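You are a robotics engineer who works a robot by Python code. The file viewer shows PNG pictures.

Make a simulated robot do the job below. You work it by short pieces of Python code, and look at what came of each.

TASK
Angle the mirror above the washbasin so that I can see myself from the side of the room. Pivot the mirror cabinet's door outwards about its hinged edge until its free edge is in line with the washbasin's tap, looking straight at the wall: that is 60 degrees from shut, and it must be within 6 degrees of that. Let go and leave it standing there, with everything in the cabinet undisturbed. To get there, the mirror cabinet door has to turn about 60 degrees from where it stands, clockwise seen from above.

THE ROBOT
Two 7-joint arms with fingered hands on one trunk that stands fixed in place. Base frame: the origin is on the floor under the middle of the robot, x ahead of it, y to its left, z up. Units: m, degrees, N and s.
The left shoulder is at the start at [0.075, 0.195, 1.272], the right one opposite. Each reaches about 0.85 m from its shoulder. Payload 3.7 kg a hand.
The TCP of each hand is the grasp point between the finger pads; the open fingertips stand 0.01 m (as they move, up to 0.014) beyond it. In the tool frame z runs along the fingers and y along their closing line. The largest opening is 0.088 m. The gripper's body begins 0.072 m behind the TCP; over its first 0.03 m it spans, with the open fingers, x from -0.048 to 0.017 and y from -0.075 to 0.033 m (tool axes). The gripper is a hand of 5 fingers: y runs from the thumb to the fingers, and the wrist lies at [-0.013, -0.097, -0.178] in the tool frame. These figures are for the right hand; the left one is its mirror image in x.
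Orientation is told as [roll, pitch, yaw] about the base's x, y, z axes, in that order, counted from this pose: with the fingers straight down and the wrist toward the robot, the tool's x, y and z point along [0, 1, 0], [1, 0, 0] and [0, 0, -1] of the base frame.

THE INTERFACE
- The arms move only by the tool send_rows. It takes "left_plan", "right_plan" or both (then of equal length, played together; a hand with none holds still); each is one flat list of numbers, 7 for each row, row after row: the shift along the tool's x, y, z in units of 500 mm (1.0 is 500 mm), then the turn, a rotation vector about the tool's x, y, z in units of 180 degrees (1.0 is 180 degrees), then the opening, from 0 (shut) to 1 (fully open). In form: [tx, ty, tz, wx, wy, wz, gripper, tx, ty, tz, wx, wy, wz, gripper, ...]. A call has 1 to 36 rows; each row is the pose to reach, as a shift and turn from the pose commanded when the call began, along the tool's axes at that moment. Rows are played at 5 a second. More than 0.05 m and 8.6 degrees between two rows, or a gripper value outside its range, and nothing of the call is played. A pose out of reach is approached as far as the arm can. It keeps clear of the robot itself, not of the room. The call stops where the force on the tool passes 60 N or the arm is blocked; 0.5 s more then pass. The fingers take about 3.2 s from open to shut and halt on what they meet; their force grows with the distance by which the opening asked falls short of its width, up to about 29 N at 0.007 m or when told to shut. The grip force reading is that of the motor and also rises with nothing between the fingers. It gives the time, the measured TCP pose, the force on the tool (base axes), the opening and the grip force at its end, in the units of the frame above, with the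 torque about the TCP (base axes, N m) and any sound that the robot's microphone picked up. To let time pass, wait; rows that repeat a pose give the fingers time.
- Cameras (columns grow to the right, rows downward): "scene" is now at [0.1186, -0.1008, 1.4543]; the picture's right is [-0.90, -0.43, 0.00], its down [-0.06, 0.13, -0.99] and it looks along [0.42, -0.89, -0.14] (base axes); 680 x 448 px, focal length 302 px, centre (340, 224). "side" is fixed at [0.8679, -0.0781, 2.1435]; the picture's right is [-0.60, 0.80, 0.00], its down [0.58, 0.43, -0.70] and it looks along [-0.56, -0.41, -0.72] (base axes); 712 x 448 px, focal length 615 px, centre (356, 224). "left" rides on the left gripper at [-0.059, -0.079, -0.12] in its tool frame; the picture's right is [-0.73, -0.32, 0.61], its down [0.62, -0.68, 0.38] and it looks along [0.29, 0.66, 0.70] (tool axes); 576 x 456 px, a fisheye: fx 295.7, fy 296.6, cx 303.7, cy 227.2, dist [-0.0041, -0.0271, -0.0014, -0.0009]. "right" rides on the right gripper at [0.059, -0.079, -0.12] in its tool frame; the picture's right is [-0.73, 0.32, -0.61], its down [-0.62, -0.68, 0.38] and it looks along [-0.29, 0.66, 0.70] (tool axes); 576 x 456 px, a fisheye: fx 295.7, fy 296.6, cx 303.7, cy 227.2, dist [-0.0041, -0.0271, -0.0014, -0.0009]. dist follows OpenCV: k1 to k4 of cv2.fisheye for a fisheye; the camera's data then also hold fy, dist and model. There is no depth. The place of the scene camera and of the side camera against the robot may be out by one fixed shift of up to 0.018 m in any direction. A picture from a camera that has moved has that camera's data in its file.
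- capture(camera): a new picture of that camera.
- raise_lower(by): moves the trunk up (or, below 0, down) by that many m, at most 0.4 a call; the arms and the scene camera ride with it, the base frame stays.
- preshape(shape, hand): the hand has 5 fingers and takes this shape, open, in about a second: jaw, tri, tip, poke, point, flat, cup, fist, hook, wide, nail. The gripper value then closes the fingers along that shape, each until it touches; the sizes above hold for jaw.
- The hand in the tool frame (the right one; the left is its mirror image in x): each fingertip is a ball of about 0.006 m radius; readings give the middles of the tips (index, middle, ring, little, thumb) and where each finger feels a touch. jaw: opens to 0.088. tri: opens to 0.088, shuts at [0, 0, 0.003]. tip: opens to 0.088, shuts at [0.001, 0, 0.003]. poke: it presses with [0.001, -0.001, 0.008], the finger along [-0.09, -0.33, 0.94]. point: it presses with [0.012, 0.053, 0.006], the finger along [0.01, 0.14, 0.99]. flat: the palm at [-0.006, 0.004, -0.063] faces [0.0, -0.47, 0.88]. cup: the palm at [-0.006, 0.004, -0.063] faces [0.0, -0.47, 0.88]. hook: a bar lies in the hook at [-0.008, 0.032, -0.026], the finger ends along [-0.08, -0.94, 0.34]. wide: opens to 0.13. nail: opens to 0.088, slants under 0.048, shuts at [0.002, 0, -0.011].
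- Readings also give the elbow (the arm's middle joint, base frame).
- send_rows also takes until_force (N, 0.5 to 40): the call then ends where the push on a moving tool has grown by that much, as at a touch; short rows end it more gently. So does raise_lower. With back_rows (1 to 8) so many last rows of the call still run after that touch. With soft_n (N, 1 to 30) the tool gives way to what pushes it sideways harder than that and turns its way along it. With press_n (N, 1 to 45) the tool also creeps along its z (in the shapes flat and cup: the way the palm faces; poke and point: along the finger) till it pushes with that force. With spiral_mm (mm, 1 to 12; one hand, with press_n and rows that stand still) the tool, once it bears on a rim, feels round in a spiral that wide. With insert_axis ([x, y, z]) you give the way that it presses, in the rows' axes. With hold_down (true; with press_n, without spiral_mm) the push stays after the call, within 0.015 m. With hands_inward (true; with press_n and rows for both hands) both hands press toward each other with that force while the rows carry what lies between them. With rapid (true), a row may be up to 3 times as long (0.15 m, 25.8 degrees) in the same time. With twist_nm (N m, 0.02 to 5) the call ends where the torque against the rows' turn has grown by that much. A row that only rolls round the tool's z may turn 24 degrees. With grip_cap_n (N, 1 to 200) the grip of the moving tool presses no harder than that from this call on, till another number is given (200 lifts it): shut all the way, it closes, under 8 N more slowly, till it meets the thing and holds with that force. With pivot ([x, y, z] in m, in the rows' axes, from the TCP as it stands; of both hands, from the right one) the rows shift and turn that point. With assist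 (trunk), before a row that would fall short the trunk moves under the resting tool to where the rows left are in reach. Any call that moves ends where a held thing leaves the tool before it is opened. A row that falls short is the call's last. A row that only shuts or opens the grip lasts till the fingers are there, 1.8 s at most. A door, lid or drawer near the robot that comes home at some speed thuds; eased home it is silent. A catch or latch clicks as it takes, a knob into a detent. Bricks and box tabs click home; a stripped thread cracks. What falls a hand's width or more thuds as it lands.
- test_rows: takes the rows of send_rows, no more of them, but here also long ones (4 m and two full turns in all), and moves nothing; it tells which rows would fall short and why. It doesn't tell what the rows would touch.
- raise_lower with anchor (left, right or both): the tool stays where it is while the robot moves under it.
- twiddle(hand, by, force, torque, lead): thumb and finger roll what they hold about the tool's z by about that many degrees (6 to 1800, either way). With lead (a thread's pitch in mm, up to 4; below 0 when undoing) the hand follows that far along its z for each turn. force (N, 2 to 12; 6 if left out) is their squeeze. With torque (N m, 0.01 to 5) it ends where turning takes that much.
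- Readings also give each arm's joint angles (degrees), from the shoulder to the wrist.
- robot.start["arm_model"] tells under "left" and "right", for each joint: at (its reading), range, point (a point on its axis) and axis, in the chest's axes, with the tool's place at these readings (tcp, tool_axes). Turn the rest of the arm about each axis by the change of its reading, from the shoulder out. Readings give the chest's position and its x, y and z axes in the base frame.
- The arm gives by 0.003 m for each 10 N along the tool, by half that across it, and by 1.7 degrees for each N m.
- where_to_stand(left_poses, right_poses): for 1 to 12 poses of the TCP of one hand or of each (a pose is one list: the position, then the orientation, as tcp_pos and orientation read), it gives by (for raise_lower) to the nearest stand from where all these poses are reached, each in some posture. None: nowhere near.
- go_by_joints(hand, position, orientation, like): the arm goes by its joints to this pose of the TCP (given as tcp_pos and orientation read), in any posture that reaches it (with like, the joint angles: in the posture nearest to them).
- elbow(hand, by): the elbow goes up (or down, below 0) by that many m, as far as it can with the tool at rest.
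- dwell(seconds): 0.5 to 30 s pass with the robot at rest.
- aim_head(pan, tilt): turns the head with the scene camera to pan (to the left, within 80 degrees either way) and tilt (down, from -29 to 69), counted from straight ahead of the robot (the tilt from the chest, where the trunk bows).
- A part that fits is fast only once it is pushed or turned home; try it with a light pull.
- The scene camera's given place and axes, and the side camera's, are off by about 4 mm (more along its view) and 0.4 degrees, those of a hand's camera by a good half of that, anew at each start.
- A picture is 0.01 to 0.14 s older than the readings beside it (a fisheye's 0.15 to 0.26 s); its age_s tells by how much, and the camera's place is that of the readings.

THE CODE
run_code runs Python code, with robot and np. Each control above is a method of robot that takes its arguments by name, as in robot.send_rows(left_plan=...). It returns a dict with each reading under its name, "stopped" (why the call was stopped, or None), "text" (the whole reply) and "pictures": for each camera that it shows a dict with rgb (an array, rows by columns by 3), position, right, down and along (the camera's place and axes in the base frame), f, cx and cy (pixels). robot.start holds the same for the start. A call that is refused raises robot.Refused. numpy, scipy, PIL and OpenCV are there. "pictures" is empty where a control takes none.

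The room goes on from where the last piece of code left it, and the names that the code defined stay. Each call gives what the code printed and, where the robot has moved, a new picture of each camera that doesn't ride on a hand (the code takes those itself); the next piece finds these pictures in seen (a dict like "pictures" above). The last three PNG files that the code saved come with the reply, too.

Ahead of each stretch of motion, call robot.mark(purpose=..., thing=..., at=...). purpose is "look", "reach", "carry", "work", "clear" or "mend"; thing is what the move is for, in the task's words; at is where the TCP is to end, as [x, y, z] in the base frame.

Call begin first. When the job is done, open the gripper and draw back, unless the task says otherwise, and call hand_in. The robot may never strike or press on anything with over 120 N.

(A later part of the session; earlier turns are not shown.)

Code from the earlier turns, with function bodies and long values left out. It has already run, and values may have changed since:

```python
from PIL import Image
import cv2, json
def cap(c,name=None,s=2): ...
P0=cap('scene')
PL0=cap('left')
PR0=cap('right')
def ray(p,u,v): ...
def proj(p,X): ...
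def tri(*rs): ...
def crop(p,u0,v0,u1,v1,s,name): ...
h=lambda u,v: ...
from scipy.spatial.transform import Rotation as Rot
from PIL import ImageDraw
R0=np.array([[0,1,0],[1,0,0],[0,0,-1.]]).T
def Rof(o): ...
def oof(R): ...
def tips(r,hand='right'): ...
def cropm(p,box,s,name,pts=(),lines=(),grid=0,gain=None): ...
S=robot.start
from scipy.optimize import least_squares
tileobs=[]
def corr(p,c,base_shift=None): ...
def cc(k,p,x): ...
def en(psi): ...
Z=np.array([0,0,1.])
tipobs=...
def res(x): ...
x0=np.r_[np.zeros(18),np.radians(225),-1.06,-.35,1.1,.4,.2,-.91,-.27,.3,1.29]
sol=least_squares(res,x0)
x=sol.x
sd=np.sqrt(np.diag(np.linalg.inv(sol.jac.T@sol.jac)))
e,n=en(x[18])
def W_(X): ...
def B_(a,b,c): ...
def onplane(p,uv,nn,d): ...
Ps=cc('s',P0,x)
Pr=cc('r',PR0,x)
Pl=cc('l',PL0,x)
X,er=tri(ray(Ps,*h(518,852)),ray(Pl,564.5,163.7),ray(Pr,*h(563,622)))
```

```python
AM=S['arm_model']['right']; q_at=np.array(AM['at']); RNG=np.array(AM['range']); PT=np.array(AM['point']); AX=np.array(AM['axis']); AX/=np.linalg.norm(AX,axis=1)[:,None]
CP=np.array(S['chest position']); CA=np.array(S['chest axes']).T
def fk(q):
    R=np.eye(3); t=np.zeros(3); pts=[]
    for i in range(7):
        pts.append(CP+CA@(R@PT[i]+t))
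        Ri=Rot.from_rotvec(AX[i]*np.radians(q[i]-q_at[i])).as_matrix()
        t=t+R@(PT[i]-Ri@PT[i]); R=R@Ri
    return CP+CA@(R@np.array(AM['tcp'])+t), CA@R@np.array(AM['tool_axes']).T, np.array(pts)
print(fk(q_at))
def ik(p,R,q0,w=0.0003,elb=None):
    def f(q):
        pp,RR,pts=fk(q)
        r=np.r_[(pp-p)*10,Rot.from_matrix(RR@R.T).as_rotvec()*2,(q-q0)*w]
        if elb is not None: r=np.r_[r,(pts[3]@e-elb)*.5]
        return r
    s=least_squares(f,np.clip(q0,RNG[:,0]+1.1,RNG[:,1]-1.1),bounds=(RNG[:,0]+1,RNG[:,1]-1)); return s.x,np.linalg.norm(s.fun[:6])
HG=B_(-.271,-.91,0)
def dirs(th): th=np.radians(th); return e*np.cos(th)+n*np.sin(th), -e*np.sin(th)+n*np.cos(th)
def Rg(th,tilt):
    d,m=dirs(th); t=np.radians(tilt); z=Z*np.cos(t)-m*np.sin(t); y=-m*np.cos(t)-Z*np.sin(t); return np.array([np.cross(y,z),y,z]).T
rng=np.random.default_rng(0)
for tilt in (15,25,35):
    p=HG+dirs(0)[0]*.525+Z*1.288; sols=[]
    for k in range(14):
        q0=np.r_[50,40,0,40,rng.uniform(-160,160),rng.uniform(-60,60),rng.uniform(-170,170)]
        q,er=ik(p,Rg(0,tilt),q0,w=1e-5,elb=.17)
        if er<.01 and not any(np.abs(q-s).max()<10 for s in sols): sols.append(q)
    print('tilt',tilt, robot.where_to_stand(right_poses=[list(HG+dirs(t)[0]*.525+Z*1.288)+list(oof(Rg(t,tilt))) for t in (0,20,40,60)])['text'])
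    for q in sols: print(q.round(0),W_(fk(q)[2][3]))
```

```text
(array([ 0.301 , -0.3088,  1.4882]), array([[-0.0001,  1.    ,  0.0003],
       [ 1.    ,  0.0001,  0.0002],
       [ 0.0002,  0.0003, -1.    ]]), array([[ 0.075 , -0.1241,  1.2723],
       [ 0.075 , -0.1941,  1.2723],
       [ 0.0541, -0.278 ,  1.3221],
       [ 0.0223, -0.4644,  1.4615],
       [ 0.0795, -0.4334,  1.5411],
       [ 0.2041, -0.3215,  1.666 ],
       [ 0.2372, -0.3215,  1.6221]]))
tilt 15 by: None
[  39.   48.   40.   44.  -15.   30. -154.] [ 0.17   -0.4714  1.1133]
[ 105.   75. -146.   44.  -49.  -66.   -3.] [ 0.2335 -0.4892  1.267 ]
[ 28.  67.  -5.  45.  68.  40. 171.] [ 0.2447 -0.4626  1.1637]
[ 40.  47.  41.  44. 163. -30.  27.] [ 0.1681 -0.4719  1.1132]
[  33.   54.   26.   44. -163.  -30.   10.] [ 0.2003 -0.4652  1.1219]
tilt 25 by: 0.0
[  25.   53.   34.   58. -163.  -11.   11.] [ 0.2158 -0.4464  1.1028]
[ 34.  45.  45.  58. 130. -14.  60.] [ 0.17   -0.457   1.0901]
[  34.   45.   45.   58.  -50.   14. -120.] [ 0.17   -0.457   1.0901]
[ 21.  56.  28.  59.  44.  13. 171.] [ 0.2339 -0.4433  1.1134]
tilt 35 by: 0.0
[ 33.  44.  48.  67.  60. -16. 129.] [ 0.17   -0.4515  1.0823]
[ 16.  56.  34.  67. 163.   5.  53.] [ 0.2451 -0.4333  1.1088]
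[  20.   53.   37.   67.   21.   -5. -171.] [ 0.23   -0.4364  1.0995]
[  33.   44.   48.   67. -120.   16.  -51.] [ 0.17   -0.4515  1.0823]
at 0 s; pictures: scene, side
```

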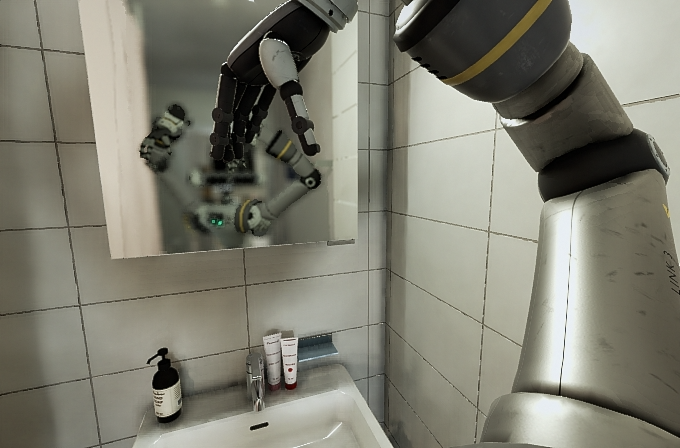

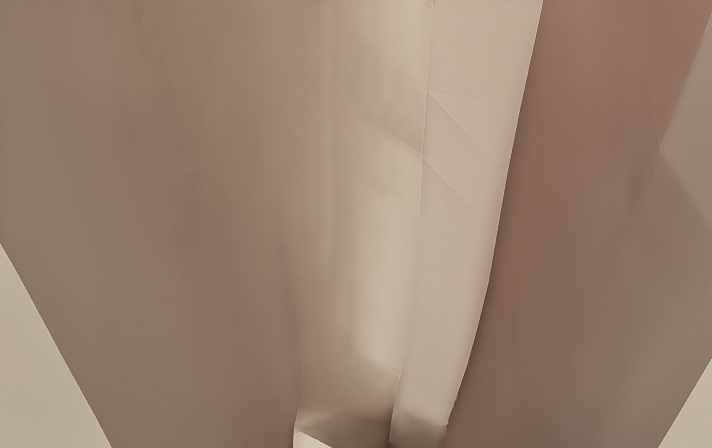

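```python
for tilt in (15,20,25):
  for qs in ([34,45,45,58,-50,14,-120],[34,45,45,58,130,-14,60],[25,53,34,58,-163,-11,11]):
    q=np.array(qs,float); print('tilt',tilt,qs)
    for th in np.arange(0,61,2.):
        p=HG+dirs(th)[0]*.525+Z*1.288
        q,er=ik(p,Rg(th,tilt),q,w=3e-4)
        if th%10==0: pts=fk(q)[2]; print(th,q.round(0),round(er,3),W_(pts[3]).round(2),pts[3].round(2),pts[5].round(2))
```

```text
tilt 15 [34, 45, 45, 58, -50, 14, -120]
0.0 [  47.   43.   54.   45.  -45.   34. -141.] 0.0 [ 0.14 -0.48  1.12] [ 0.24 -0.44  1.12] [ 0.37 -0.72  1.14]
10.0 [  31.   28.   58.   81.  -48.   14. -136.] 0.0 [ 0.11 -0.41  1.03] [ 0.21 -0.37  1.03] [ 0.34 -0.63  1.14]
20.0 [  25.   14.   58.  104.  -52.    2. -139.] 0.0 [ 0.07 -0.36  0.98] [ 0.2  -0.3   0.98] [ 0.31 -0.54  1.14]
30.0 [  29.   -3.   59.  121.  -61.    0. -147.] 0.0 [-0.01 -0.3   0.97] [ 0.22 -0.2   0.97] [ 0.3  -0.45  1.14]
40.0 [  35.  -22.   62.  133.  -54.    7. -171.] 0.116 [-0.11 -0.24  1.01] [ 0.25 -0.09  1.01] [ 0.3  -0.36  1.14]
50.0 [  10.  -12.   23.  135. -122.  -45. -118.] 0.0 [ 0.   -0.19  0.95] [ 0.13 -0.14  0.95] [ 0.34 -0.27  1.14]
60.0 [  12.  -18.    8.  129. -141.  -61. -121.] 0.0 [-0.03 -0.17  0.96] [ 0.14 -0.1   0.96] [ 0.38 -0.18  1.14]
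tilt 15 [34, 45, 45, 58, 130, -14, 60]
0.0 [ 47.  43.  54.  45. 135. -34.  39.] 0.0 [ 0.14 -0.48  1.12] [ 0.24 -0.44  1.12] [ 0.37 -0.72  1.14]
10.0 [ 31.  28.  58.  81. 132. -14.  44.] 0.0 [ 0.11 -0.41  1.03] [ 0.21 -0.37  1.03] [ 0.34 -0.63  1.14]
20.0 [ 25.  14.  58. 104. 128.  -2.  41.] 0.0 [ 0.07 -0.36  0.98] [ 0.2  -0.3   0.98] [ 0.31 -0.54  1.14]
30.0 [ 29.  -3.  59. 121. 119.  -0.  33.] 0.0 [-0.01 -0.3   0.97] [ 0.22 -0.2   0.97] [ 0.3  -0.45  1.14]
40.0 [ 34. -22.  59. 132. 163.  -8. -29.] 0.025 [-0.11 -0.24  1.  ] [ 0.24 -0.09  1.  ] [ 0.31 -0.36  1.14]
50.0 [ 26. -22.  53. 133. 163. -19. -36.] 0.7 [-0.08 -0.21  0.98] [ 0.21 -0.09  0.98] [ 0.31 -0.34  1.13]
60.0 [ 24. -22.  44. 128. 163. -39. -53.] 1.225 [-0.08 -0.2   0.98] [ 0.2  -0.09  0.98] [ 0.35 -0.32  1.12]
tilt 15 [25, 53, 34, 58, -163, -11, 11]
0.0 [  33.   54.   26.   45. -163.  -30.   10.] 0.0 [ 0.2  -0.47  1.12] [ 0.19 -0.47  1.12] [ 0.37 -0.72  1.14]
10.0 [  21.   34.   50.   81. -163.  -11.   -9.] 0.0 [ 0.16 -0.4   1.03] [ 0.17 -0.4   1.03] [ 0.34 -0.63  1.14]
20.0 [  24.   15.   57.  104. -163.   -1.  -27.] 0.0 [ 0.08 -0.35  0.98] [ 0.19 -0.31  0.98] [ 0.31 -0.54  1.14]
30.0 [  29.   -3.   59.  121. -163.   -0.  -45.] 0.0 [-0.01 -0.3   0.97] [ 0.22 -0.2   0.97] [ 0.3  -0.45  1.14]
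40.0 [  30.  -20.   56.  132. -163.   -9.  -62.] 0.0 [-0.09 -0.23  0.99] [ 0.23 -0.1   0.99] [ 0.31 -0.36  1.14]
50.0 [  16.  -22.   30.  135. -135.  -35. -106.] 0.0 [-0.05 -0.17  0.97] [ 0.16 -0.08  0.97] [ 0.34 -0.27  1.14]
60.0 [  12.  -22.   11.  129. -145.  -58. -117.] 0.0 [-0.05 -0.16  0.97] [ 0.15 -0.07  0.97] [ 0.38 -0.18  1.14]
tilt 20 [34, 45, 45, 58, -50, 14, -120]
0.0 [  42.   42.   51.   52.  -48.   24. -131.] 0.0 [ 0.15 -0.47  1.1 ] [ 0.23 -0.44  1.1 ] [ 0.37 -0.71  1.15]
10.0 [  24.   31.   53.   86.  -50.    3. -126.] 0.0 [ 0.15 -0.4   1.02] [ 0.18 -0.39  1.02] [ 0.33 -0.62  1.15]
20.0 [  16.   20.   52.  108.  -53.  -13. -131.] 0.0 [ 0.12 -0.34  0.98] [ 0.15 -0.33  0.98] [ 0.31 -0.53  1.15]
30.0 [  17.    5.   49.  124.  -65.  -20. -136.] 0.0 [ 0.06 -0.29  0.95] [ 0.16 -0.25  0.95] [ 0.3  -0.44  1.15]
40.0 [  18.  -10.   42.  134.  -94.  -25. -128.] 0.0 [-0.01 -0.23  0.96] [ 0.17 -0.15  0.96] [ 0.31 -0.35  1.15]
50.0 [  13.  -17.   24.  136. -121.  -42. -122.] 0.0 [-0.03 -0.18  0.96] [ 0.15 -0.11  0.96] [ 0.34 -0.26  1.15]
60.0 [  14.  -22.    8.  130. -141.  -60. -123.] 0.0 [-0.06 -0.16  0.97] [ 0.15 -0.07  0.97] [ 0.38 -0.17  1.15]
tilt 20 [34, 45, 45, 58, 130, -14, 60]
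0.0 [ 42.  42.  51.  52. 132. -24.  49.] 0.0 [ 0.15 -0.47  1.1 ] [ 0.23 -0.44  1.1 ] [ 0.37 -0.71  1.15]
10.0 [ 24.  31.  53.  86. 130.  -3.  54.] 0.0 [ 0.15 -0.4   1.02] [ 0.18 -0.39  1.02] [ 0.33 -0.62  1.15]
20.0 [ 16.  20.  52. 108. 127.  13.  49.] 0.0 [ 0.12 -0.34  0.98] [ 0.15 -0.33  0.98] [ 0.31 -0.53  1.15]
30.0 [ 17.   5.  49. 124. 115.  20.  44.] 0.0 [ 0.06 -0.29  0.95] [ 0.16 -0.25  0.95] [ 0.3  -0.44  1.15]
40.0 [ 18. -10.  42. 134.  86.  25.  52.] 0.0 [-0.01 -0.23  0.96] [ 0.17 -0.15  0.96] [ 0.31 -0.35  1.15]
50.0 [ 13. -17.  24. 136.  59.  42.  58.] 0.0 [-0.03 -0.18  0.96] [ 0.15 -0.11  0.96] [ 0.34 -0.26  1.15]
60.0 [ 14. -22.   8. 130.  39.  61.  57.] 0.0 [-0.06 -0.16  0.97] [ 0.15 -0.07  0.97] [ 0.38 -0.17  1.15]
tilt 20 [25, 53, 34, 58, -163, -11, 11]
0.0 [  28.   53.   31.   52. -163.  -20.   10.] 0.0 [ 0.21 -0.45  1.11] [ 0.17 -0.47  1.11] [ 0.37 -0.71  1.15]
10.0 [  21.   32.   51.   86. -163.   -2.  -11.] 0.0 [ 0.16 -0.4   1.02] [ 0.17 -0.39  1.02] [ 0.33 -0.62  1.15]
20.0 [  27.   13.   59.  108. -163.    7.  -31.] 0.0 [ 0.06 -0.36  0.98] [ 0.21 -0.29  0.98] [ 0.31 -0.53  1.15]
30.0 [  33.   -6.   62.  124. -163.    7.  -49.] 0.0 [-0.04 -0.31  0.99] [ 0.25 -0.18  0.99] [ 0.3  -0.44  1.15]
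40.0 [  31.  -22.   54.  134. -120.   -7. -107.] 0.003 [-0.1  -0.23  1.  ] [ 0.23 -0.09  1.  ] [ 0.31 -0.35  1.15]
50.0 [  16.  -22.   27.  136. -126.  -38. -117.] 0.0 [-0.06 -0.17  0.97] [ 0.16 -0.08  0.97] [ 0.34 -0.26  1.15]
60.0 [  14.  -22.    8.  130. -141.  -60. -123.] 0.0 [-0.06 -0.16  0.97] [ 0.15 -0.07  0.97] [ 0.38 -0.17  1.15]
tilt 25 [34, 45, 45, 58, -50, 14, -120]
0.0 [  34.   45.   45.   58.  -50.   14. -120.] 0.0 [ 0.17 -0.46  1.09] [ 0.2  -0.44  1.09] [ 0.36 -0.7   1.17]
10.0 [  13.   37.   47.   90.  -47.  -10. -118.] 0.0 [ 0.2  -0.39  1.03] [ 0.13 -0.41  1.03] [ 0.32 -0.61  1.17]
20.0 [   6.   28.   47.  111.  -49.  -28. -125.] 0.0 [ 0.19 -0.33  0.99] [ 0.1  -0.37  0.99] [ 0.3  -0.52  1.17]
30.0 [   6.   16.   41.  127.  -60.  -40. -132.] 0.0 [ 0.14 -0.29  0.96] [ 0.1  -0.31  0.96] [ 0.3  -0.43  1.17]
40.0 [   8.    5.   30.  137.  -80.  -49. -136.] 0.0 [ 0.08 -0.25  0.94] [ 0.12 -0.24  0.94] [ 0.31 -0.33  1.17]
50.0 [  10.   -4.   13.  138. -106.  -59. -136.] 0.0 [ 0.03 -0.22  0.94] [ 0.14 -0.18  0.94] [ 0.34 -0.24  1.17]
60.0 [  15.  -11.   -1.  130. -129.  -72. -137.] 0.0 [-0.02 -0.21  0.96] [ 0.16 -0.13  0.96] [ 0.38 -0.16  1.17]
tilt 25 [34, 45, 45, 58, 130, -14, 60]
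0.0 [ 34.  45.  45.  58. 130. -14.  60.] 0.0 [ 0.17 -0.46  1.09] [ 0.2  -0.44  1.09] [ 0.36 -0.7   1.17]
10.0 [ 13.  37.  47.  90. 133.  10.  62.] 0.0 [ 0.2  -0.39  1.03] [ 0.13 -0.41  1.03] [ 0.32 -0.61  1.17]
20.0 [  6.  28.  47. 111. 131.  28.  55.] 0.0 [ 0.19 -0.33  0.99] [ 0.1  -0.37  0.99] [ 0.3  -0.52  1.17]
30.0 [  6.  16.  41. 127. 120.  40.  48.] 0.0 [ 0.14 -0.29  0.96] [ 0.1  -0.31  0.96] [ 0.3  -0.43  1.17]
40.0 [  8.   5.  30. 137. 100.  49.  44.] 0.0 [ 0.08 -0.25  0.94] [ 0.12 -0.24  0.94] [ 0.31 -0.33  1.17]
50.0 [ 10.  -4.  13. 138.  74.  59.  44.] 0.0 [ 0.03 -0.22  0.94] [ 0.14 -0.18  0.94] [ 0.34 -0.24  1.17]
60.0 [ 15. -11.  -1. 130.  51.  72.  43.] 0.0 [-0.02 -0.21  0.96] [ 0.16 -0.13  0.96] [ 0.38 -0.16  1.17]
tilt 25 [25, 53, 34, 58, -163, -11, 11]
0.0 [  25.   53.   33.   58. -163.  -11.   11.] 0.0 [ 0.22 -0.45  1.1 ] [ 0.16 -0.47  1.1 ] [ 0.36 -0.7   1.17]
10.0 [  23.   31.   53.   90. -163.    7.  -13.] 0.0 [ 0.15 -0.4   1.02] [ 0.18 -0.39  1.02] [ 0.32 -0.61  1.17]
20.0 [  31.   10.   61.  111. -163.   16.  -35.] 0.0 [ 0.03 -0.36  0.99] [ 0.23 -0.28  0.99] [ 0.3  -0.52  1.17]
30.0 [  39.  -10.   65.  127. -163.   14.  -54.] 0.0 [-0.08 -0.31  1.01] [ 0.27 -0.17  1.01] [ 0.3  -0.43  1.17]
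40.0 [  28.  -19.   48.  137.  -83.  -16. -144.] 0.003 [-0.08 -0.23  0.98] [ 0.22 -0.1   0.98] [ 0.31 -0.33  1.17]
50.0 [  17.  -22.   24.  138. -119.  -41. -126.] 0.0 [-0.06 -0.17  0.97] [ 0.17 -0.08  0.97] [ 0.34 -0.24  1.17]
60.0 [  15.  -22.    6.  130. -137.  -64. -128.] 0.0 [-0.06 -0.16  0.97] [ 0.16 -0.07  0.97] [ 0.38 -0.16  1.17]
at 0 s; pictures: none, as the robot has not moved
```

```python
pre=B_(.25,-.85,1.225); Rpre=Rg(0,25)
qpre,er=ik(pre,Rpre,np.array([20,40,42,70,-50,14,-120.]),w=3e-4); print(qpre.round(1),er,pre,oof(Rpre))
for t in np.linspace(0,1,11):
    q=q_at*(1-t)+qpre*t; p,R,pts=fk(q)
    a=np.array(S['right_tcp_pos']); u=(pre-a)/np.linalg.norm(pre-a)
    print(round(t,1),'tcp',W_(p).round(3),'off',round(np.linalg.norm(np.cross(p-a,u)),3),'elb',W_(pts[3]).round(3),'wr',W_(pts[5]).round(3),'cam',W_(p+R@[.059,-.079,-.12]).round(3))
# side wall check
for uv in [h(992,258),h(978,463),h(966,648)]: print(W_(onplane(Ps,uv,e,.46)))
print(W_(onplane(Ps,h(775,422),n,x[19])),W_(onplane(Ps,h(773,537),n,x[19])))
```

```text
[  19.8   34.2   53.    74.4  -47.4   13.4 -120.3] 3.670978050756206e-05 [ 0.4244 -0.7777  1.225 ] [180.     25.    -44.989]
0.0 tcp [ 0.006 -0.431  1.488] off 0.0 elb [ 0.313 -0.344  1.462] wr [ 0.083 -0.372  1.666] cam [ 0.02  -0.334  1.608]
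0.1 tcp [-0.01  -0.453  1.505] off 0.032 elb [ 0.319 -0.376  1.422] wr [ 0.121 -0.416  1.656] cam [ 0.046 -0.369  1.623]
0.2 tcp [-0.014 -0.479  1.528] off 0.065 elb [ 0.319 -0.403  1.378] wr [ 0.158 -0.463  1.634] cam [ 0.079 -0.411  1.631]
0.3 tcp [-0.005 -0.512  1.55 ] off 0.099 elb [ 0.315 -0.424  1.332] wr [ 0.191 -0.51   1.601] cam [ 0.117 -0.459  1.629]
0.4 tcp [ 0.017 -0.555  1.566] off 0.132 elb [ 0.307 -0.44   1.284] wr [ 0.22  -0.556  1.556] cam [ 0.159 -0.511  1.612]
0.5 tcp [ 0.052 -0.606  1.568] off 0.16 elb [ 0.293 -0.449  1.236] wr [ 0.243 -0.599  1.501] cam [ 0.202 -0.566  1.578]
0.6 tcp [ 0.095 -0.663  1.551] off 0.176 elb [ 0.275 -0.451  1.188] wr [ 0.259 -0.636  1.434] cam [ 0.242 -0.618  1.525]
0.7 tcp [ 0.142 -0.723  1.508] off 0.173 elb [ 0.253 -0.447  1.142] wr [ 0.267 -0.665  1.36 ] cam [ 0.275 -0.666  1.453]
0.8 tcp [ 0.187 -0.779  1.439] off 0.145 elb [ 0.228 -0.436  1.098] wr [ 0.267 -0.684  1.278] cam [ 0.3   -0.702  1.364]
0.9 tcp [ 0.225 -0.823  1.343] off 0.088 elb [ 0.2   -0.42   1.059] wr [ 0.257 -0.692  1.192] cam [ 0.312 -0.724  1.261]
1.0 tcp [ 0.25  -0.85   1.225] off 0.0 elb [ 0.17  -0.397  1.024] wr [ 0.237 -0.687  1.105] cam [ 0.309 -0.728  1.15 ]
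[ 0.46   -0.6102  1.5521]
[ 0.46   -0.6108  1.3538]
[ 0.46   -0.6106  1.1562]
[ 0.4597 -1.0333  1.3536] [ 0.459  -1.0333  1.1567]
at 0 s; pictures: none, as the robot has not moved
```

```python
pre=B_(.245,-.80,1.235)
qpre,er=ik(pre,Rpre,np.array([15,34,50,85,-50,10,-120.]),w=3e-4); print(qpre.round(1),er,W_(fk(qpre)[2][3]))
robot.mark(purpose='reach',thing="mirror cabinet door's tab",at=[float(v) for v in pre])
r=robot.go_by_joints(hand='right',position=[float(v) for v in pre],orientation=[float(v) for v in oof(Rpre)],like=[float(v) for v in qpre])
print(r['text'])
PR1=cap('right'); P1=cap('scene'); r1=r
```

```text
[   7.2   32.1   52.7   89.7  -45.3    3.9 -114.1] 0.00010929168434132033 [ 0.2026 -0.3505  1.004 ]
Traceback (most recent call last):
  File "code8", line 5, in <module>
    r=robot.go_by_joints(hand='right',position=[float(v) for v in pre],orientation=[float(v) for v in oof(Rpre)],like=[float(v) for v in qpre])
Refused: it found no way there; nothing moved
at 0 s; pictures: scene, side
```

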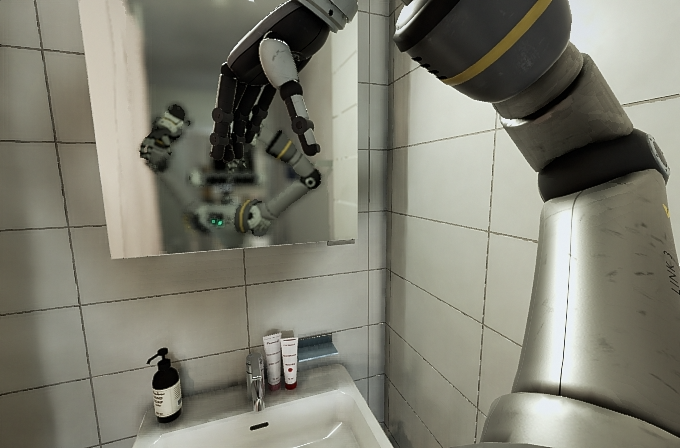

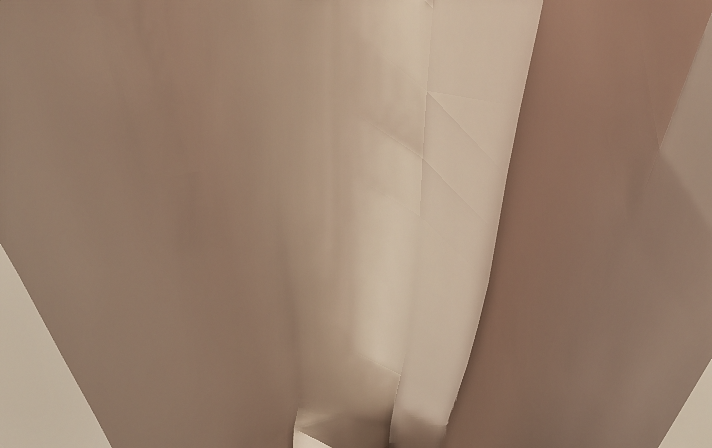

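```python
def mkrows(p0,Rs,poses):
    out=[]
    for p,R,g in poses:
        out+=list(Rs.T@(p-p0)/.5)+list(Rot.from_matrix(Rs.T@R).as_rotvec()/np.pi)+[g]
    return [float(v) for v in out]
def steps(p0,Rs,poses):
    ps=[p0]+[a[0] for a in poses]; Rr=[Rs]+[a[1] for a in poses]
    return max(np.linalg.norm(b-a) for a,b in zip(ps,ps[1:])), max(np.degrees(Rot.from_matrix(a.T@b).magnitude()) for a,b in zip(Rr,Rr[1:]))
SH=fk(q_at)[2][1]
def elbmax(p,R):
    w=p+R@[-.013,-.097,-.178]; D=np.linalg.norm(w-SH); u=(w-SH)/D; a=(.334**2-.309**2+D*D)/(2*D); rr=np.sqrt(max(.334**2-a*a,0))
    return (SH+a*u)@e+rr*np.sqrt(1-(u@e)**2)
p0=np.array(S['right_tcp_pos']); Rs=Rof(S['right_orientation'])
poses=[]
for t in np.linspace(0,1,31)[1:]:
    p,R,pts=fk(q_at*(1-t)+qpre*t); poses.append((p,R,1.))
    if round(t*30)%3==0: print(round(t,1),W_(p).round(3),'dev',np.linalg.norm(p-(p0*(1-t)+pre*t)).round(3),'elb',W_(pts[3]).round(3),round(elbmax(p,R),3),np.degrees(Rot.from_matrix(Rs.T@R).as_rotvec()).round(0))
print(steps(p0,Rs,poses))
t_=robot.test_rows(right_plan=mkrows(p0,Rs,poses)); print({k:v for k,v in t_.items() if k!='pictures'})
```

```text
0.1 [-0.019 -0.452  1.495] dev 0.061 elb [ 0.316 -0.379  1.422] 0.332 [-7. 16. -4.]
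0.2 [-0.033 -0.475  1.509] dev 0.117 elb [ 0.316 -0.407  1.377] 0.342 [-14.  34.  -6.]
0.3 [-0.034 -0.504  1.525] dev 0.164 elb [ 0.312 -0.428  1.328] 0.35 [-20.  52.  -6.]
0.4 [-0.022 -0.541  1.538] dev 0.199 elb [ 0.305 -0.441  1.278] 0.356 [-26.  70.  -5.]
0.5 [ 0.005 -0.587  1.541] dev 0.218 elb [ 0.294 -0.446  1.226] 0.36 [-31.  88.  -3.]
0.6 [ 0.044 -0.64   1.527] dev 0.219 elb [ 0.281 -0.442  1.175] 0.363 [-37. 107.   2.]
0.7 [ 0.091 -0.695  1.491] dev 0.198 elb [ 0.265 -0.431  1.126] 0.365 [-44. 125.   8.]
0.8 [ 0.144 -0.745  1.43 ] dev 0.155 elb [ 0.246 -0.411  1.08 ] 0.364 [-51. 142.  16.]
0.9 [ 0.197 -0.783  1.343] dev 0.089 elb [ 0.225 -0.384  1.039] 0.362 [-60. 158.  26.]
1.0 [ 0.245 -0.8    1.235] dev 0.0 elb [ 0.203 -0.351  1.004] 0.358 [  64. -154.  -34.]
(np.float64(0.04129967299018555), np.float64(6.624453277539851))
{'stopped': None, 'text': 'right hand would fall short: row 29 (row 29: joint 7 at its end (1 is at the shoulder); short by 0.031 m and 275.0 degrees; another posture of the arm reaches the last pose; with assist the robot looks for a place from which the rows are in reach)\nright fingertips at the last pose, as now bent (base frame): [[0.421, -0.774, 1.217], [0.431, -0.765, 1.218], [0.44, -0.754, 1.215], [0.444, -0.739, 1.201], [0.36, -0.707, 1.258]]', 'right hand would fall short': 'row 29 (row 29: joint 7 at its end (1 is at the shoulder); short by 0.031 m and 275.0 degrees; another posture of the arm reaches the last pose; with assist the robot looks for a place from which the rows are in reach)', 'right fingertips at the last pose, as now bent (base frame)': [[0.421, -0.774, 1.217], [0.431, -0.765, 1.218], [0.44, -0.754, 1.215], [0.444, -0.739, 1.201], [0.36, -0.707, 1.258]]}
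at 0 s; pictures: scene, side
```

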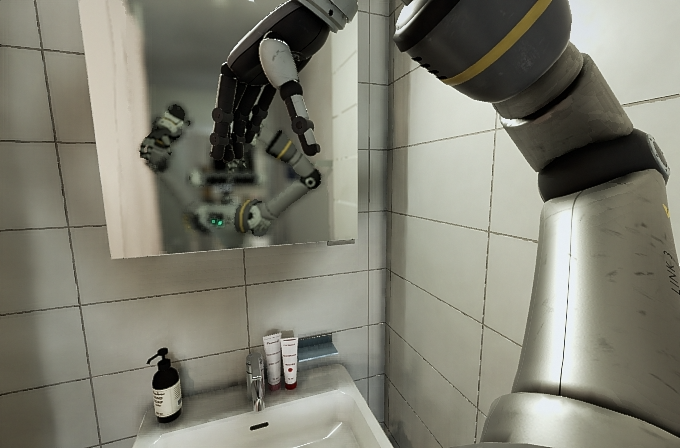

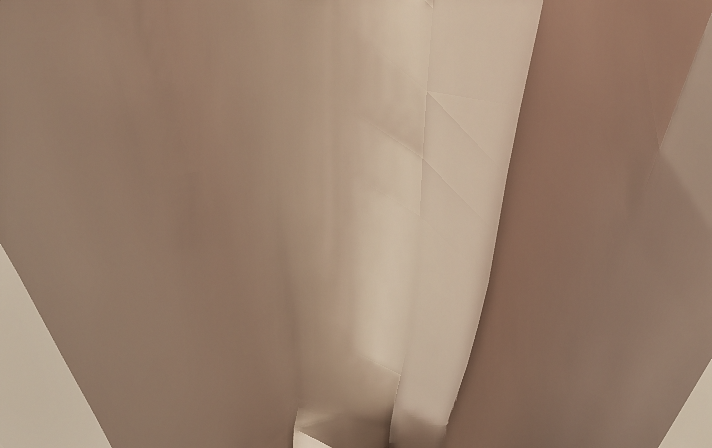

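```python
for tilt in (25,35,45,55):
  for yaw in (0,-10):
   for pw in [(.23,-.79,1.23),(.23,-.81,1.24)]:
    for el in (.17,.22):
        pp=B_(*pw); RR=Rg(yaw,tilt)
        q,er=ik(pp,RR,np.array([15,34,50,85,-55,10-(tilt-25)*1.6,-115.]),w=6e-4,elb=el)
        F=[fk(q_at*(1-t)+q*t) for t in np.linspace(0,1,21)]
        dev=max(np.linalg.norm(f[0]-(p0*(1-t)+pp*t)) for f,t in zip(F,np.linspace(0,1,21)))
        print(tilt,yaw,pw,q.round(0),round(er,3),'elb',W_(F[-1][2][3]).round(2),'dev',dev.round(3),'minn',min((f[0]+f[1]@[0,.062,.009])@n for f in F).round(3))
```

```text
25 0 (0.23, -0.79, 1.23) [   7.   29.   52.   93.  -54.    3. -107.] 0.003 elb [ 0.19 -0.34  0.99] dev 0.213 minn -0.85
25 0 (0.23, -0.79, 1.23) [   7.   30.   52.   93.  -48.    2. -112.] 0.002 elb [ 0.2  -0.34  1.  ] dev 0.215 minn -0.85
25 0 (0.23, -0.81, 1.24) [  11.   32.   51.   89.  -55.    3. -107.] 0.002 elb [ 0.19 -0.36  1.01] dev 0.214 minn -0.87
25 0 (0.23, -0.81, 1.24) [  10.   32.   50.   89.  -48.    3. -113.] 0.002 elb [ 0.19 -0.36  1.01] dev 0.217 minn -0.87
25 -10 (0.23, -0.79, 1.23) [  8.  29.  57.  90. -68.  17. -89.] 0.002 elb [ 0.19 -0.35  1.  ] dev 0.197 minn -0.849
25 -10 (0.23, -0.79, 1.23) [   2.   33.   53.   90.  -48.   12. -103.] 0.001 elb [ 0.22 -0.34  1.01] dev 0.206 minn -0.849
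25 -10 (0.23, -0.81, 1.24) [ 11.  32.  55.  86. -67.  17. -90.] 0.002 elb [ 0.19 -0.36  1.01] dev 0.199 minn -0.869
25 -10 (0.23, -0.81, 1.24) [   6.   36.   52.   86.  -48.   12. -104.] 0.0 elb [ 0.22 -0.36  1.02] dev 0.208 minn -0.869
35 0 (0.23, -0.79, 1.23) [  -4.   36.   49.  100.  -10.  -14. -140.] 0.005 elb [ 0.25 -0.33  1.02] dev 0.247 minn -0.846
35 0 (0.23, -0.79, 1.23) [  -7.   38.   48.  100.  -20.  -14. -127.] 0.004 elb [ 0.26 -0.33  1.02] dev 0.243 minn -0.846
35 0 (0.23, -0.81, 1.24) [  -1.   39.   48.   96.  -10.  -13. -139.] 0.005 elb [ 0.25 -0.35  1.03] dev 0.25 minn -0.866
35 0 (0.23, -0.81, 1.24) [  -4.   41.   47.   96.  -20.  -14. -126.] 0.003 elb [ 0.26 -0.35  1.04] dev 0.245 minn -0.866
35 -10 (0.23, -0.79, 1.23) [ -16.   43.   50.   97.  -20.   -5. -115.] 0.008 elb [ 0.3  -0.32  1.05] dev 0.235 minn -0.845
35 -10 (0.23, -0.79, 1.23) [ -17.   43.   50.   97.  -25.   -5. -110.] 0.006 elb [ 0.3  -0.32  1.05] dev 0.233 minn -0.845
35 -10 (0.23, -0.81, 1.24) [ -14.   46.   49.   93.  -21.   -4. -113.] 0.008 elb [ 0.3  -0.34  1.06] dev 0.236 minn -0.865
35 -10 (0.23, -0.81, 1.24) [ -14.   47.   49.   93.  -25.   -5. -108.] 0.005 elb [ 0.3  -0.34  1.07] dev 0.235 minn -0.865
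45 0 (0.23, -0.79, 1.23) [   1.   33.   54.  105.   17.  -30. -171.] 0.005 elb [ 0.23 -0.34  1.01] dev 0.281 minn -0.84
45 0 (0.23, -0.79, 1.23) [  -7.   39.   51.  105.    7.  -28. -153.] 0.004 elb [ 0.27 -0.33  1.03] dev 0.271 minn -0.842
45 0 (0.23, -0.81, 1.24) [   4.   37.   52.  101.   17.  -29. -171.] 0.005 elb [ 0.23 -0.35  1.02] dev 0.285 minn -0.86
45 0 (0.23, -0.81, 1.24) [  -4.   42.   50.  101.    8.  -27. -153.] 0.004 elb [ 0.27 -0.35  1.04] dev 0.275 minn -0.86
45 -10 (0.23, -0.79, 1.23) [ -14.   41.   55.  102.   35.  -21. -171.] 0.01 elb [ 0.29 -0.32  1.05] dev 0.276 minn -0.842
45 -10 (0.23, -0.79, 1.23) [ -23.   46.   54.  102.   18.  -16. -146.] 0.007 elb [ 0.33 -0.31  1.08] dev 0.265 minn -0.841
45 -10 (0.23, -0.81, 1.24) [ -11.   45.   53.   98.   35.  -20. -171.] 0.01 elb [ 0.29 -0.34  1.06] dev 0.281 minn -0.86
45 -10 (0.23, -0.81, 1.24) [ -22.   51.   53.   98.   15.  -16. -142.] 0.007 elb [ 0.33 -0.33  1.09] dev 0.268 minn -0.86
55 0 (0.23, -0.79, 1.23) [   1.   36.   55.  108.   20.  -45. -171.] 0.005 elb [ 0.24 -0.35  1.02] dev 0.301 minn -0.838
55 0 (0.23, -0.79, 1.23) [  -1.   38.   54.  108.   20.  -44. -168.] 0.003 elb [ 0.25 -0.34  1.02] dev 0.299 minn -0.839
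55 0 (0.23, -0.81, 1.24) [   4.   40.   53.  104.   20.  -45. -171.] 0.005 elb [ 0.24 -0.36  1.03] dev 0.305 minn -0.856
55 0 (0.23, -0.81, 1.24) [   2.   41.   52.  104.   20.  -44. -168.] 0.003 elb [ 0.25 -0.36  1.04] dev 0.303 minn -0.857
55 -10 (0.23, -0.79, 1.23) [ -15.   44.   58.  105.   38.  -35. -171.] 0.01 elb [ 0.3  -0.32  1.06] dev 0.295 minn -0.841
55 -10 (0.23, -0.79, 1.23) [ -15.   44.   58.  105.   38.  -35. -171.] 0.008 elb [ 0.3  -0.32  1.06] dev 0.294 minn -0.841
55 -10 (0.23, -0.81, 1.24) [ -13.   48.   56.  101.   39.  -35. -171.] 0.011 elb [ 0.3  -0.34  1.07] dev 0.3 minn -0.859
55 -10 (0.23, -0.81, 1.24) [ -13.   48.   56.  101.   39.  -34. -171.] 0.008 elb [ 0.3  -0.34  1.07] dev 0.299 minn -0.859
at 0 s; pictures: none, as the robot has not moved
```

```python
def mkrows(p0,Rs,poses):
    out=[]; prev=np.zeros(3)
    for p,R,g in poses:
        w=Rot.from_matrix(Rs.T@R).as_rotvec(); a=np.linalg.norm(w)
        if a>1e-6:
            w2=w*(a-2*np.pi)/a
            if np.linalg.norm(w2-prev)<np.linalg.norm(w-prev): w=w2
        prev=w
        out+=list(Rs.T@(p-p0)/.5)+list(w/np.pi)+[g]
    return [float(v) for v in out]
pre=B_(.24,-.80,1.23)
def appr(N,k):
    out=[]
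    pe=fk(qpre)[0]
    for t in np.linspace(0,1,N+1)[1:]:
        p,R,pts=fk(q_at*(1-t)+qpre*t); p=p+(pre-pe)*t; out.append((k*p+(1-k)*(p0*(1-t)+pre*t),R,1-.3*t))
    return out
sw=[(B_(.25,-.905,1.24),Rpre,.7)]+[(HG+dirs(th)[0]*.525+Z*1.288,Rg(th,25),.7) for th in np.arange(0,61,5)]
for k in (1,.6,.3):
    A=appr(20,k); q=q_at.copy()
    print('k',k)
    for i,(p,R,g) in enumerate(A):
        q,er=ik(p,R,q)
        if i%4==3: print('  ',q.round(0),round(er,3),W_(fk(q)[2][3]).round(2),'wr',W_(fk(q)[2][5]).round(2),round(elbmax(p,R),3))
    print(robot.test_rows(right_plan=mkrows(p0,Rs,A))['text'].split('\n')[0])
    print(robot.test_rows(right_plan=mkrows(p0,Rs,A+sw))['text'].split('\n')[0])
print([round(elbmax(p,R),3) for p,R,g in sw])
```

```text
k 1
   [  26.  106.   35.  103.  -51.   77. -141.] 0.0 [ 0.32 -0.4   1.38] wr [ 0.13 -0.47  1.62] 0.342
   [  26.   86.   36.  100.  -52.   60. -133.] 0.0 [ 0.3  -0.44  1.27] wr [ 0.18 -0.55  1.54] 0.356
   [  23.   65.   43.   97.  -56.   44. -123.] 0.0 [ 0.26 -0.45  1.16] wr [ 0.21 -0.62  1.42] 0.363
   [  16.   47.   50.   93.  -57.   26. -114.] 0.0 [ 0.22 -0.42  1.07] wr [ 0.23 -0.65  1.27] 0.363
   [   9.   30.   53.   90.  -55.    5. -106.] 0.0 [ 0.19 -0.35  1.  ] wr [ 0.23 -0.64  1.11] 0.356
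every row is in reach
every row is in reach
k 0.6
   [  33.   95.   34.  105.  -58.   86. -141.] 0.0 [ 0.32 -0.42  1.33] wr [ 0.17 -0.48  1.59] 0.361
   [  32.   67.   44.  101.  -64.   79. -132.] 0.0 [ 0.26 -0.46  1.19] wr [ 0.23 -0.57  1.47] 0.378
   [  29.   48.   54.   96.  -68.   65. -124.] 0.0 [ 0.2  -0.45  1.09] wr [ 0.25 -0.63  1.34] 0.379
   [  27.   33.   61.   92.  -73.   46. -113.] 0.0 [ 0.15 -0.41  1.03] wr [ 0.25 -0.64  1.21] 0.37
   [ 23.  23.  63.  90. -90.  21. -86.] 0.0 [ 0.12 -0.37  0.99] wr [ 0.23 -0.64  1.11] 0.356
every row is in reach
every row is in reach
k 0.3
   [  37.   87.   36.  106.  -63.   95. -141.] 0.0 [ 0.31 -0.44  1.28] wr [ 0.2  -0.49  1.57] 0.374
   [  34.   58.   53.  100.  -69.   92. -135.] 0.0 [ 0.23 -0.46  1.15] wr [ 0.27 -0.58  1.43] 0.389
   [  32.   40.   63.   93.  -71.   79. -128.] 0.0 [ 0.16 -0.44  1.07] wr [ 0.28 -0.63  1.28] 0.384
   [  33.   27.   70.   90.  -78.   59. -116.] 0.0 [ 0.11 -0.42  1.03] wr [ 0.27 -0.64  1.17] 0.372
   [  36.   18.   73.   90. -101.   35.  -89.] 0.0 [ 0.06 -0.4   1.01] wr [ 0.23 -0.64  1.11] 0.356
every row is in reach
every row is in reach
[np.float64(0.285), np.float64(0.292), np.float64(0.325), np.float64(0.346), np.float64(0.359), np.float64(0.366), np.float64(0.366), np.float64(0.36), np.float64(0.346), np.float64(0.321), np.float64(0.285), np.float64(0.238), np.float64(0.186), np.float64(0.133)]
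at 0 s; pictures: scene, side
```

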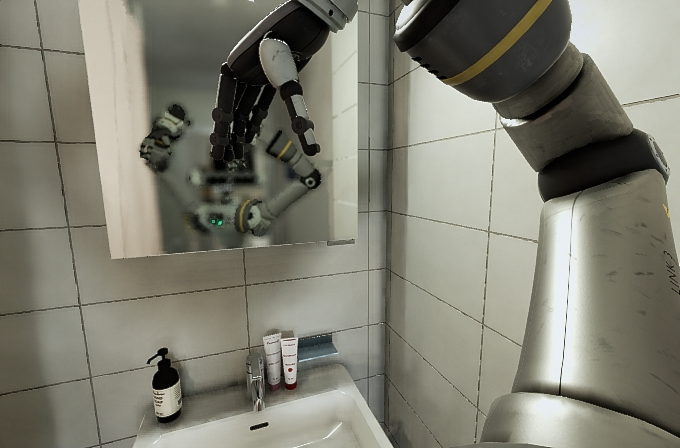

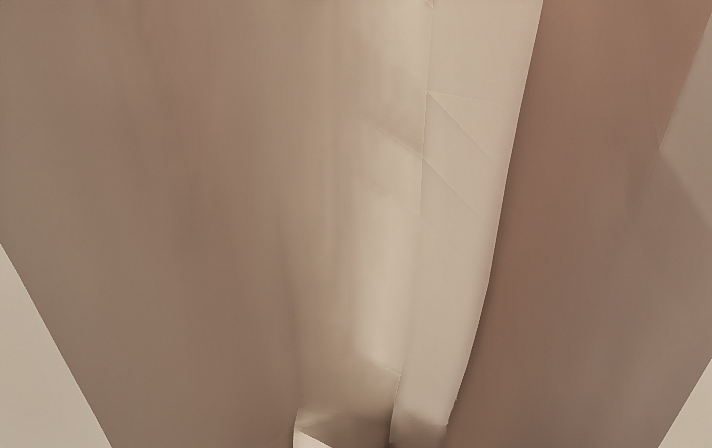

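```python
A=appr(28,.85); print(steps(p0,Rs,A))
rows=mkrows(p0,Rs,A)
tt=robot.test_rows(right_plan=rows)['text']; print(tt)
if tt.startswith('every'):
    robot.mark(purpose='reach',thing="mirror cabinet door",at=[float(v) for v in pre])
    r=robot.send_rows(right_plan=rows); print(r['text']); r1=r
    cmd=(A[-1][0],A[-1][1])
    print(W_(r['right_tcp_pos']),W_(r['right_elbow']))
    PR1=cap('right'); P1=cap('scene')
```

```text
(np.float64(0.0395930595120577), np.float64(7.097585459426063))
every row is in reach
right fingertips at the last pose, as now bent (base frame): [[0.424, -0.771, 1.212], [0.435, -0.762, 1.213], [0.444, -0.751, 1.21], [0.447, -0.736, 1.196], [0.364, -0.703, 1.253]]
t: 6.2
left_tcp_pos: [0.4309, -0.0416, 1.5495]
left_orientation: [0.0, 0.0, 0.0]
left_ft_force: [-0.1, -0.3, 0.2]
left_torque: [0.01, 0.02, 0.0]
left_width: 0.0876
left_finger_force: 0.0
left_shape: jaw
left_fingertips: [[-0.0051, 0.0485, 0.0016], [0.0091, 0.0499, 0.0033], [0.0234, 0.049, -0.0003], [0.0372, 0.048, -0.0161], [0.0001, -0.0496, 0.0008]]
left_joint angles: [147.3, 7.7, -76.2, 66.3, -81.5, 110.4, -117.9]
left_elbow: [0.272, 0.2086, 1.5405]
right_tcp_pos: [0.3949, -0.7327, 1.2307]
right_orientation: [179.8, 24.9, -45.0]
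right_ft_force: [-0.3, 0.3, 0.5]
right_torque: [0.01, 0.0, 0.01]
right_width: 0.0625
right_finger_force: 0.1
right_shape: jaw
right_fingertips: [[0.0056, 0.0369, 0.0038], [-0.0091, 0.0366, 0.0032], [-0.0223, 0.0377, 0.0002], [-0.0347, 0.0378, -0.0105], [0.0003, -0.0364, 0.0036]]
right_joint angles: [11.6, 28.2, 55.1, 90.5, -72.3, 8.3, -92.6]
right_elbow: [0.1233, -0.3741, 0.9942]
right joints allow a turn about the tool's z of: [110.0, -20.0]
trunk travel left (down, up): [-0.29, 0.125]
chest position: [0.0554, 0.0011, 1.2736]
chest axes: [[0.9966, 0.0, -0.0829], [0.0, 1.0, -0.0001], [0.0829, 0.0001, 0.9966]]
head pan, tilt: [-64.6, 8.2]
[ 0.239  -0.7973  1.2307] [ 0.1774 -0.3517  0.9942]
at 6 s; pictures: scene, side, right.png, scene.png
```

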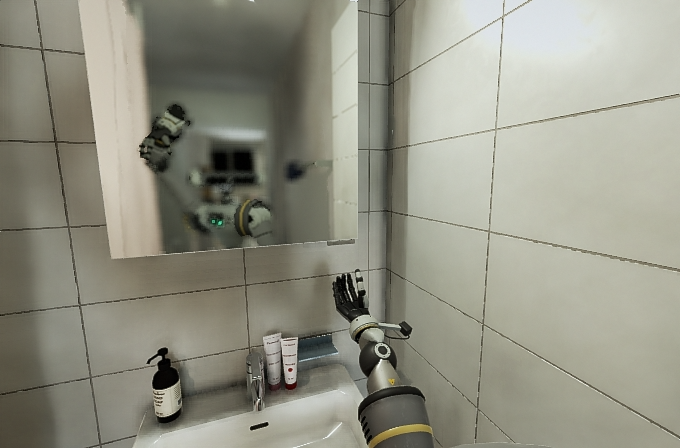

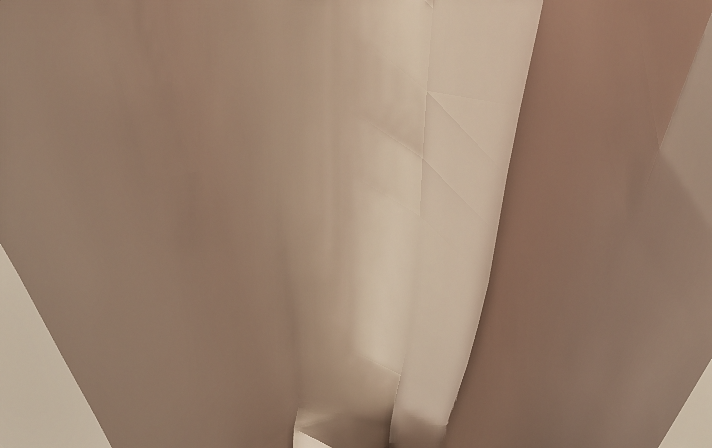

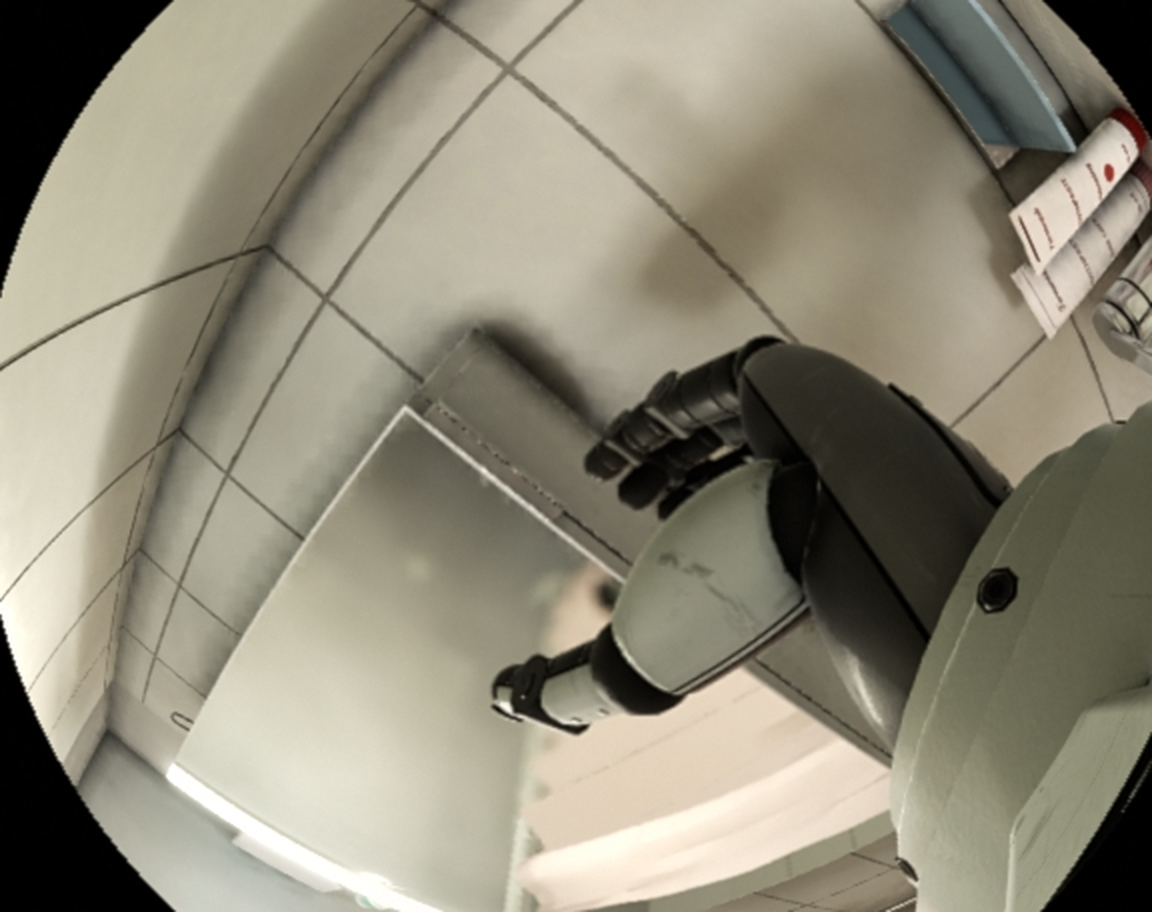

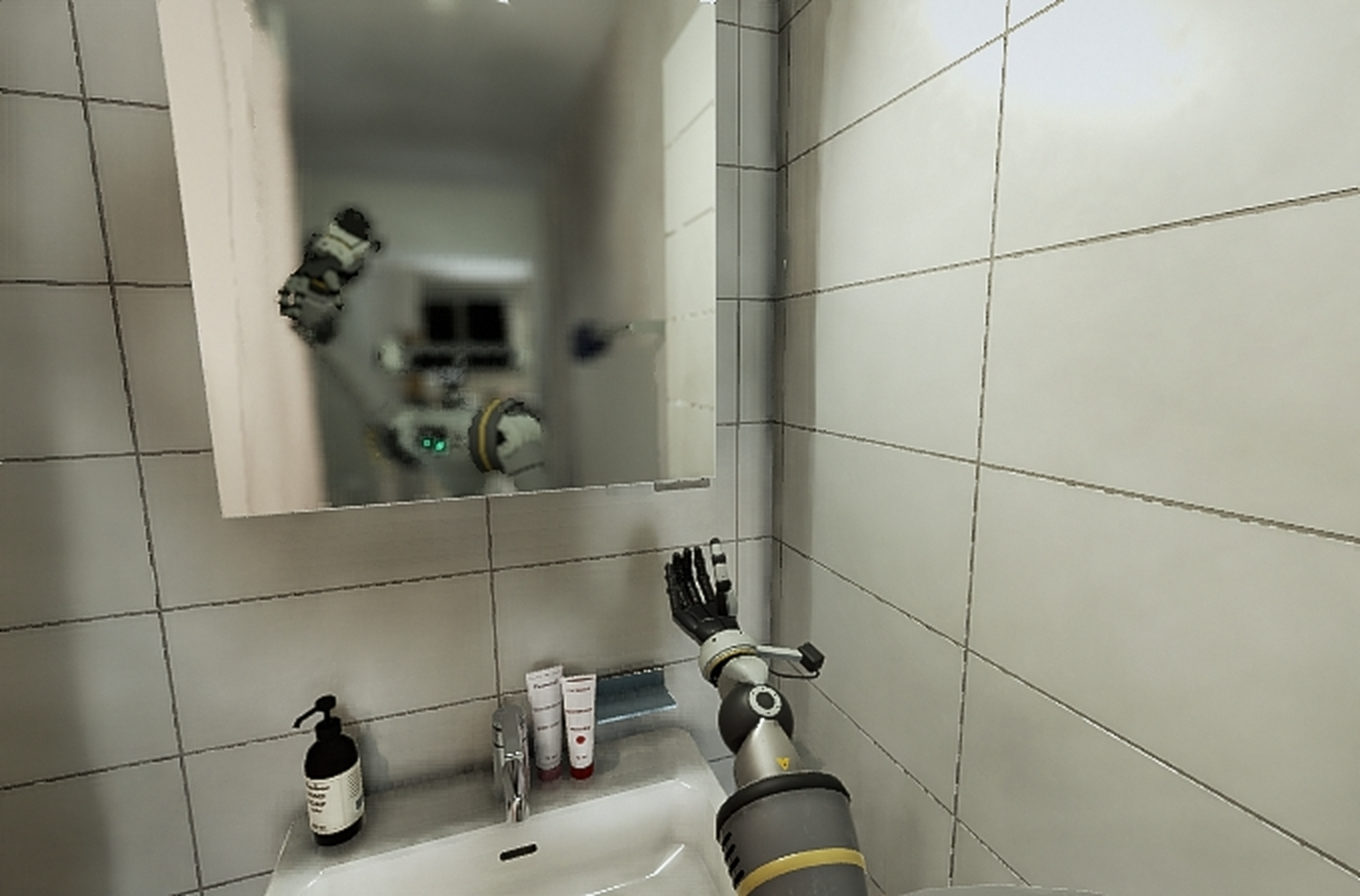

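```python
def avg(c,k=6):
    ps=[robot.capture(camera=c)['pictures'][c] for _ in range(k)]
    p=dict(ps[-1]); p['rgb']=np.mean([q['rgb'] for q in ps],0).round().astype(np.uint8); return p
PR1=avg('right')
cropm(PR1,(190,150,330,300),7,'a',grid=10)
cropm(PR1,(195,180,245,225),20,'b',grid=5)
def rect(p,look,up,f,name,size=(1000,700),pts=()):
    a=np.array(look)-p['position']; a/=np.linalg.norm(a); rt=np.cross(a,up); rt/=np.linalg.norm(rt); dn=np.cross(a,rt)
    U,V=np.meshgrid(np.arange(size[0])-size[0]/2,np.arange(size[1])-size[1]/2)
    D=a+U[...,None]/f*rt+V[...,None]/f*dn
    xx,yy,zz=D@p['right'],D@p['down'],D@p['along']; rr=np.hypot(xx,yy); th=np.arctan2(rr,zz); k=p['dist']; td=th*(1+k[0]*th**2+k[1]*th**4+k[2]*th**6+k[3]*th**8)
    im=cv2.remap(p['rgb'],(p['cx']+p['f']*td*xx/rr).astype('f4'),(p['cy']+p['fy']*td*yy/rr).astype('f4'),cv2.INTER_CUBIC)
    q=dict(rgb=im,position=p['position'],right=rt,down=dn,along=a,f=f,cx=size[0]/2,cy=size[1]/2)
    cropm(q,(0,0)+size,1,name,pts=pts); return q
Q1=rect(PR1,B_(.26,-.9,1.29),Z,1400,'c')
```

```text
at 6 s; pictures: a.png, b.png, c.png
```

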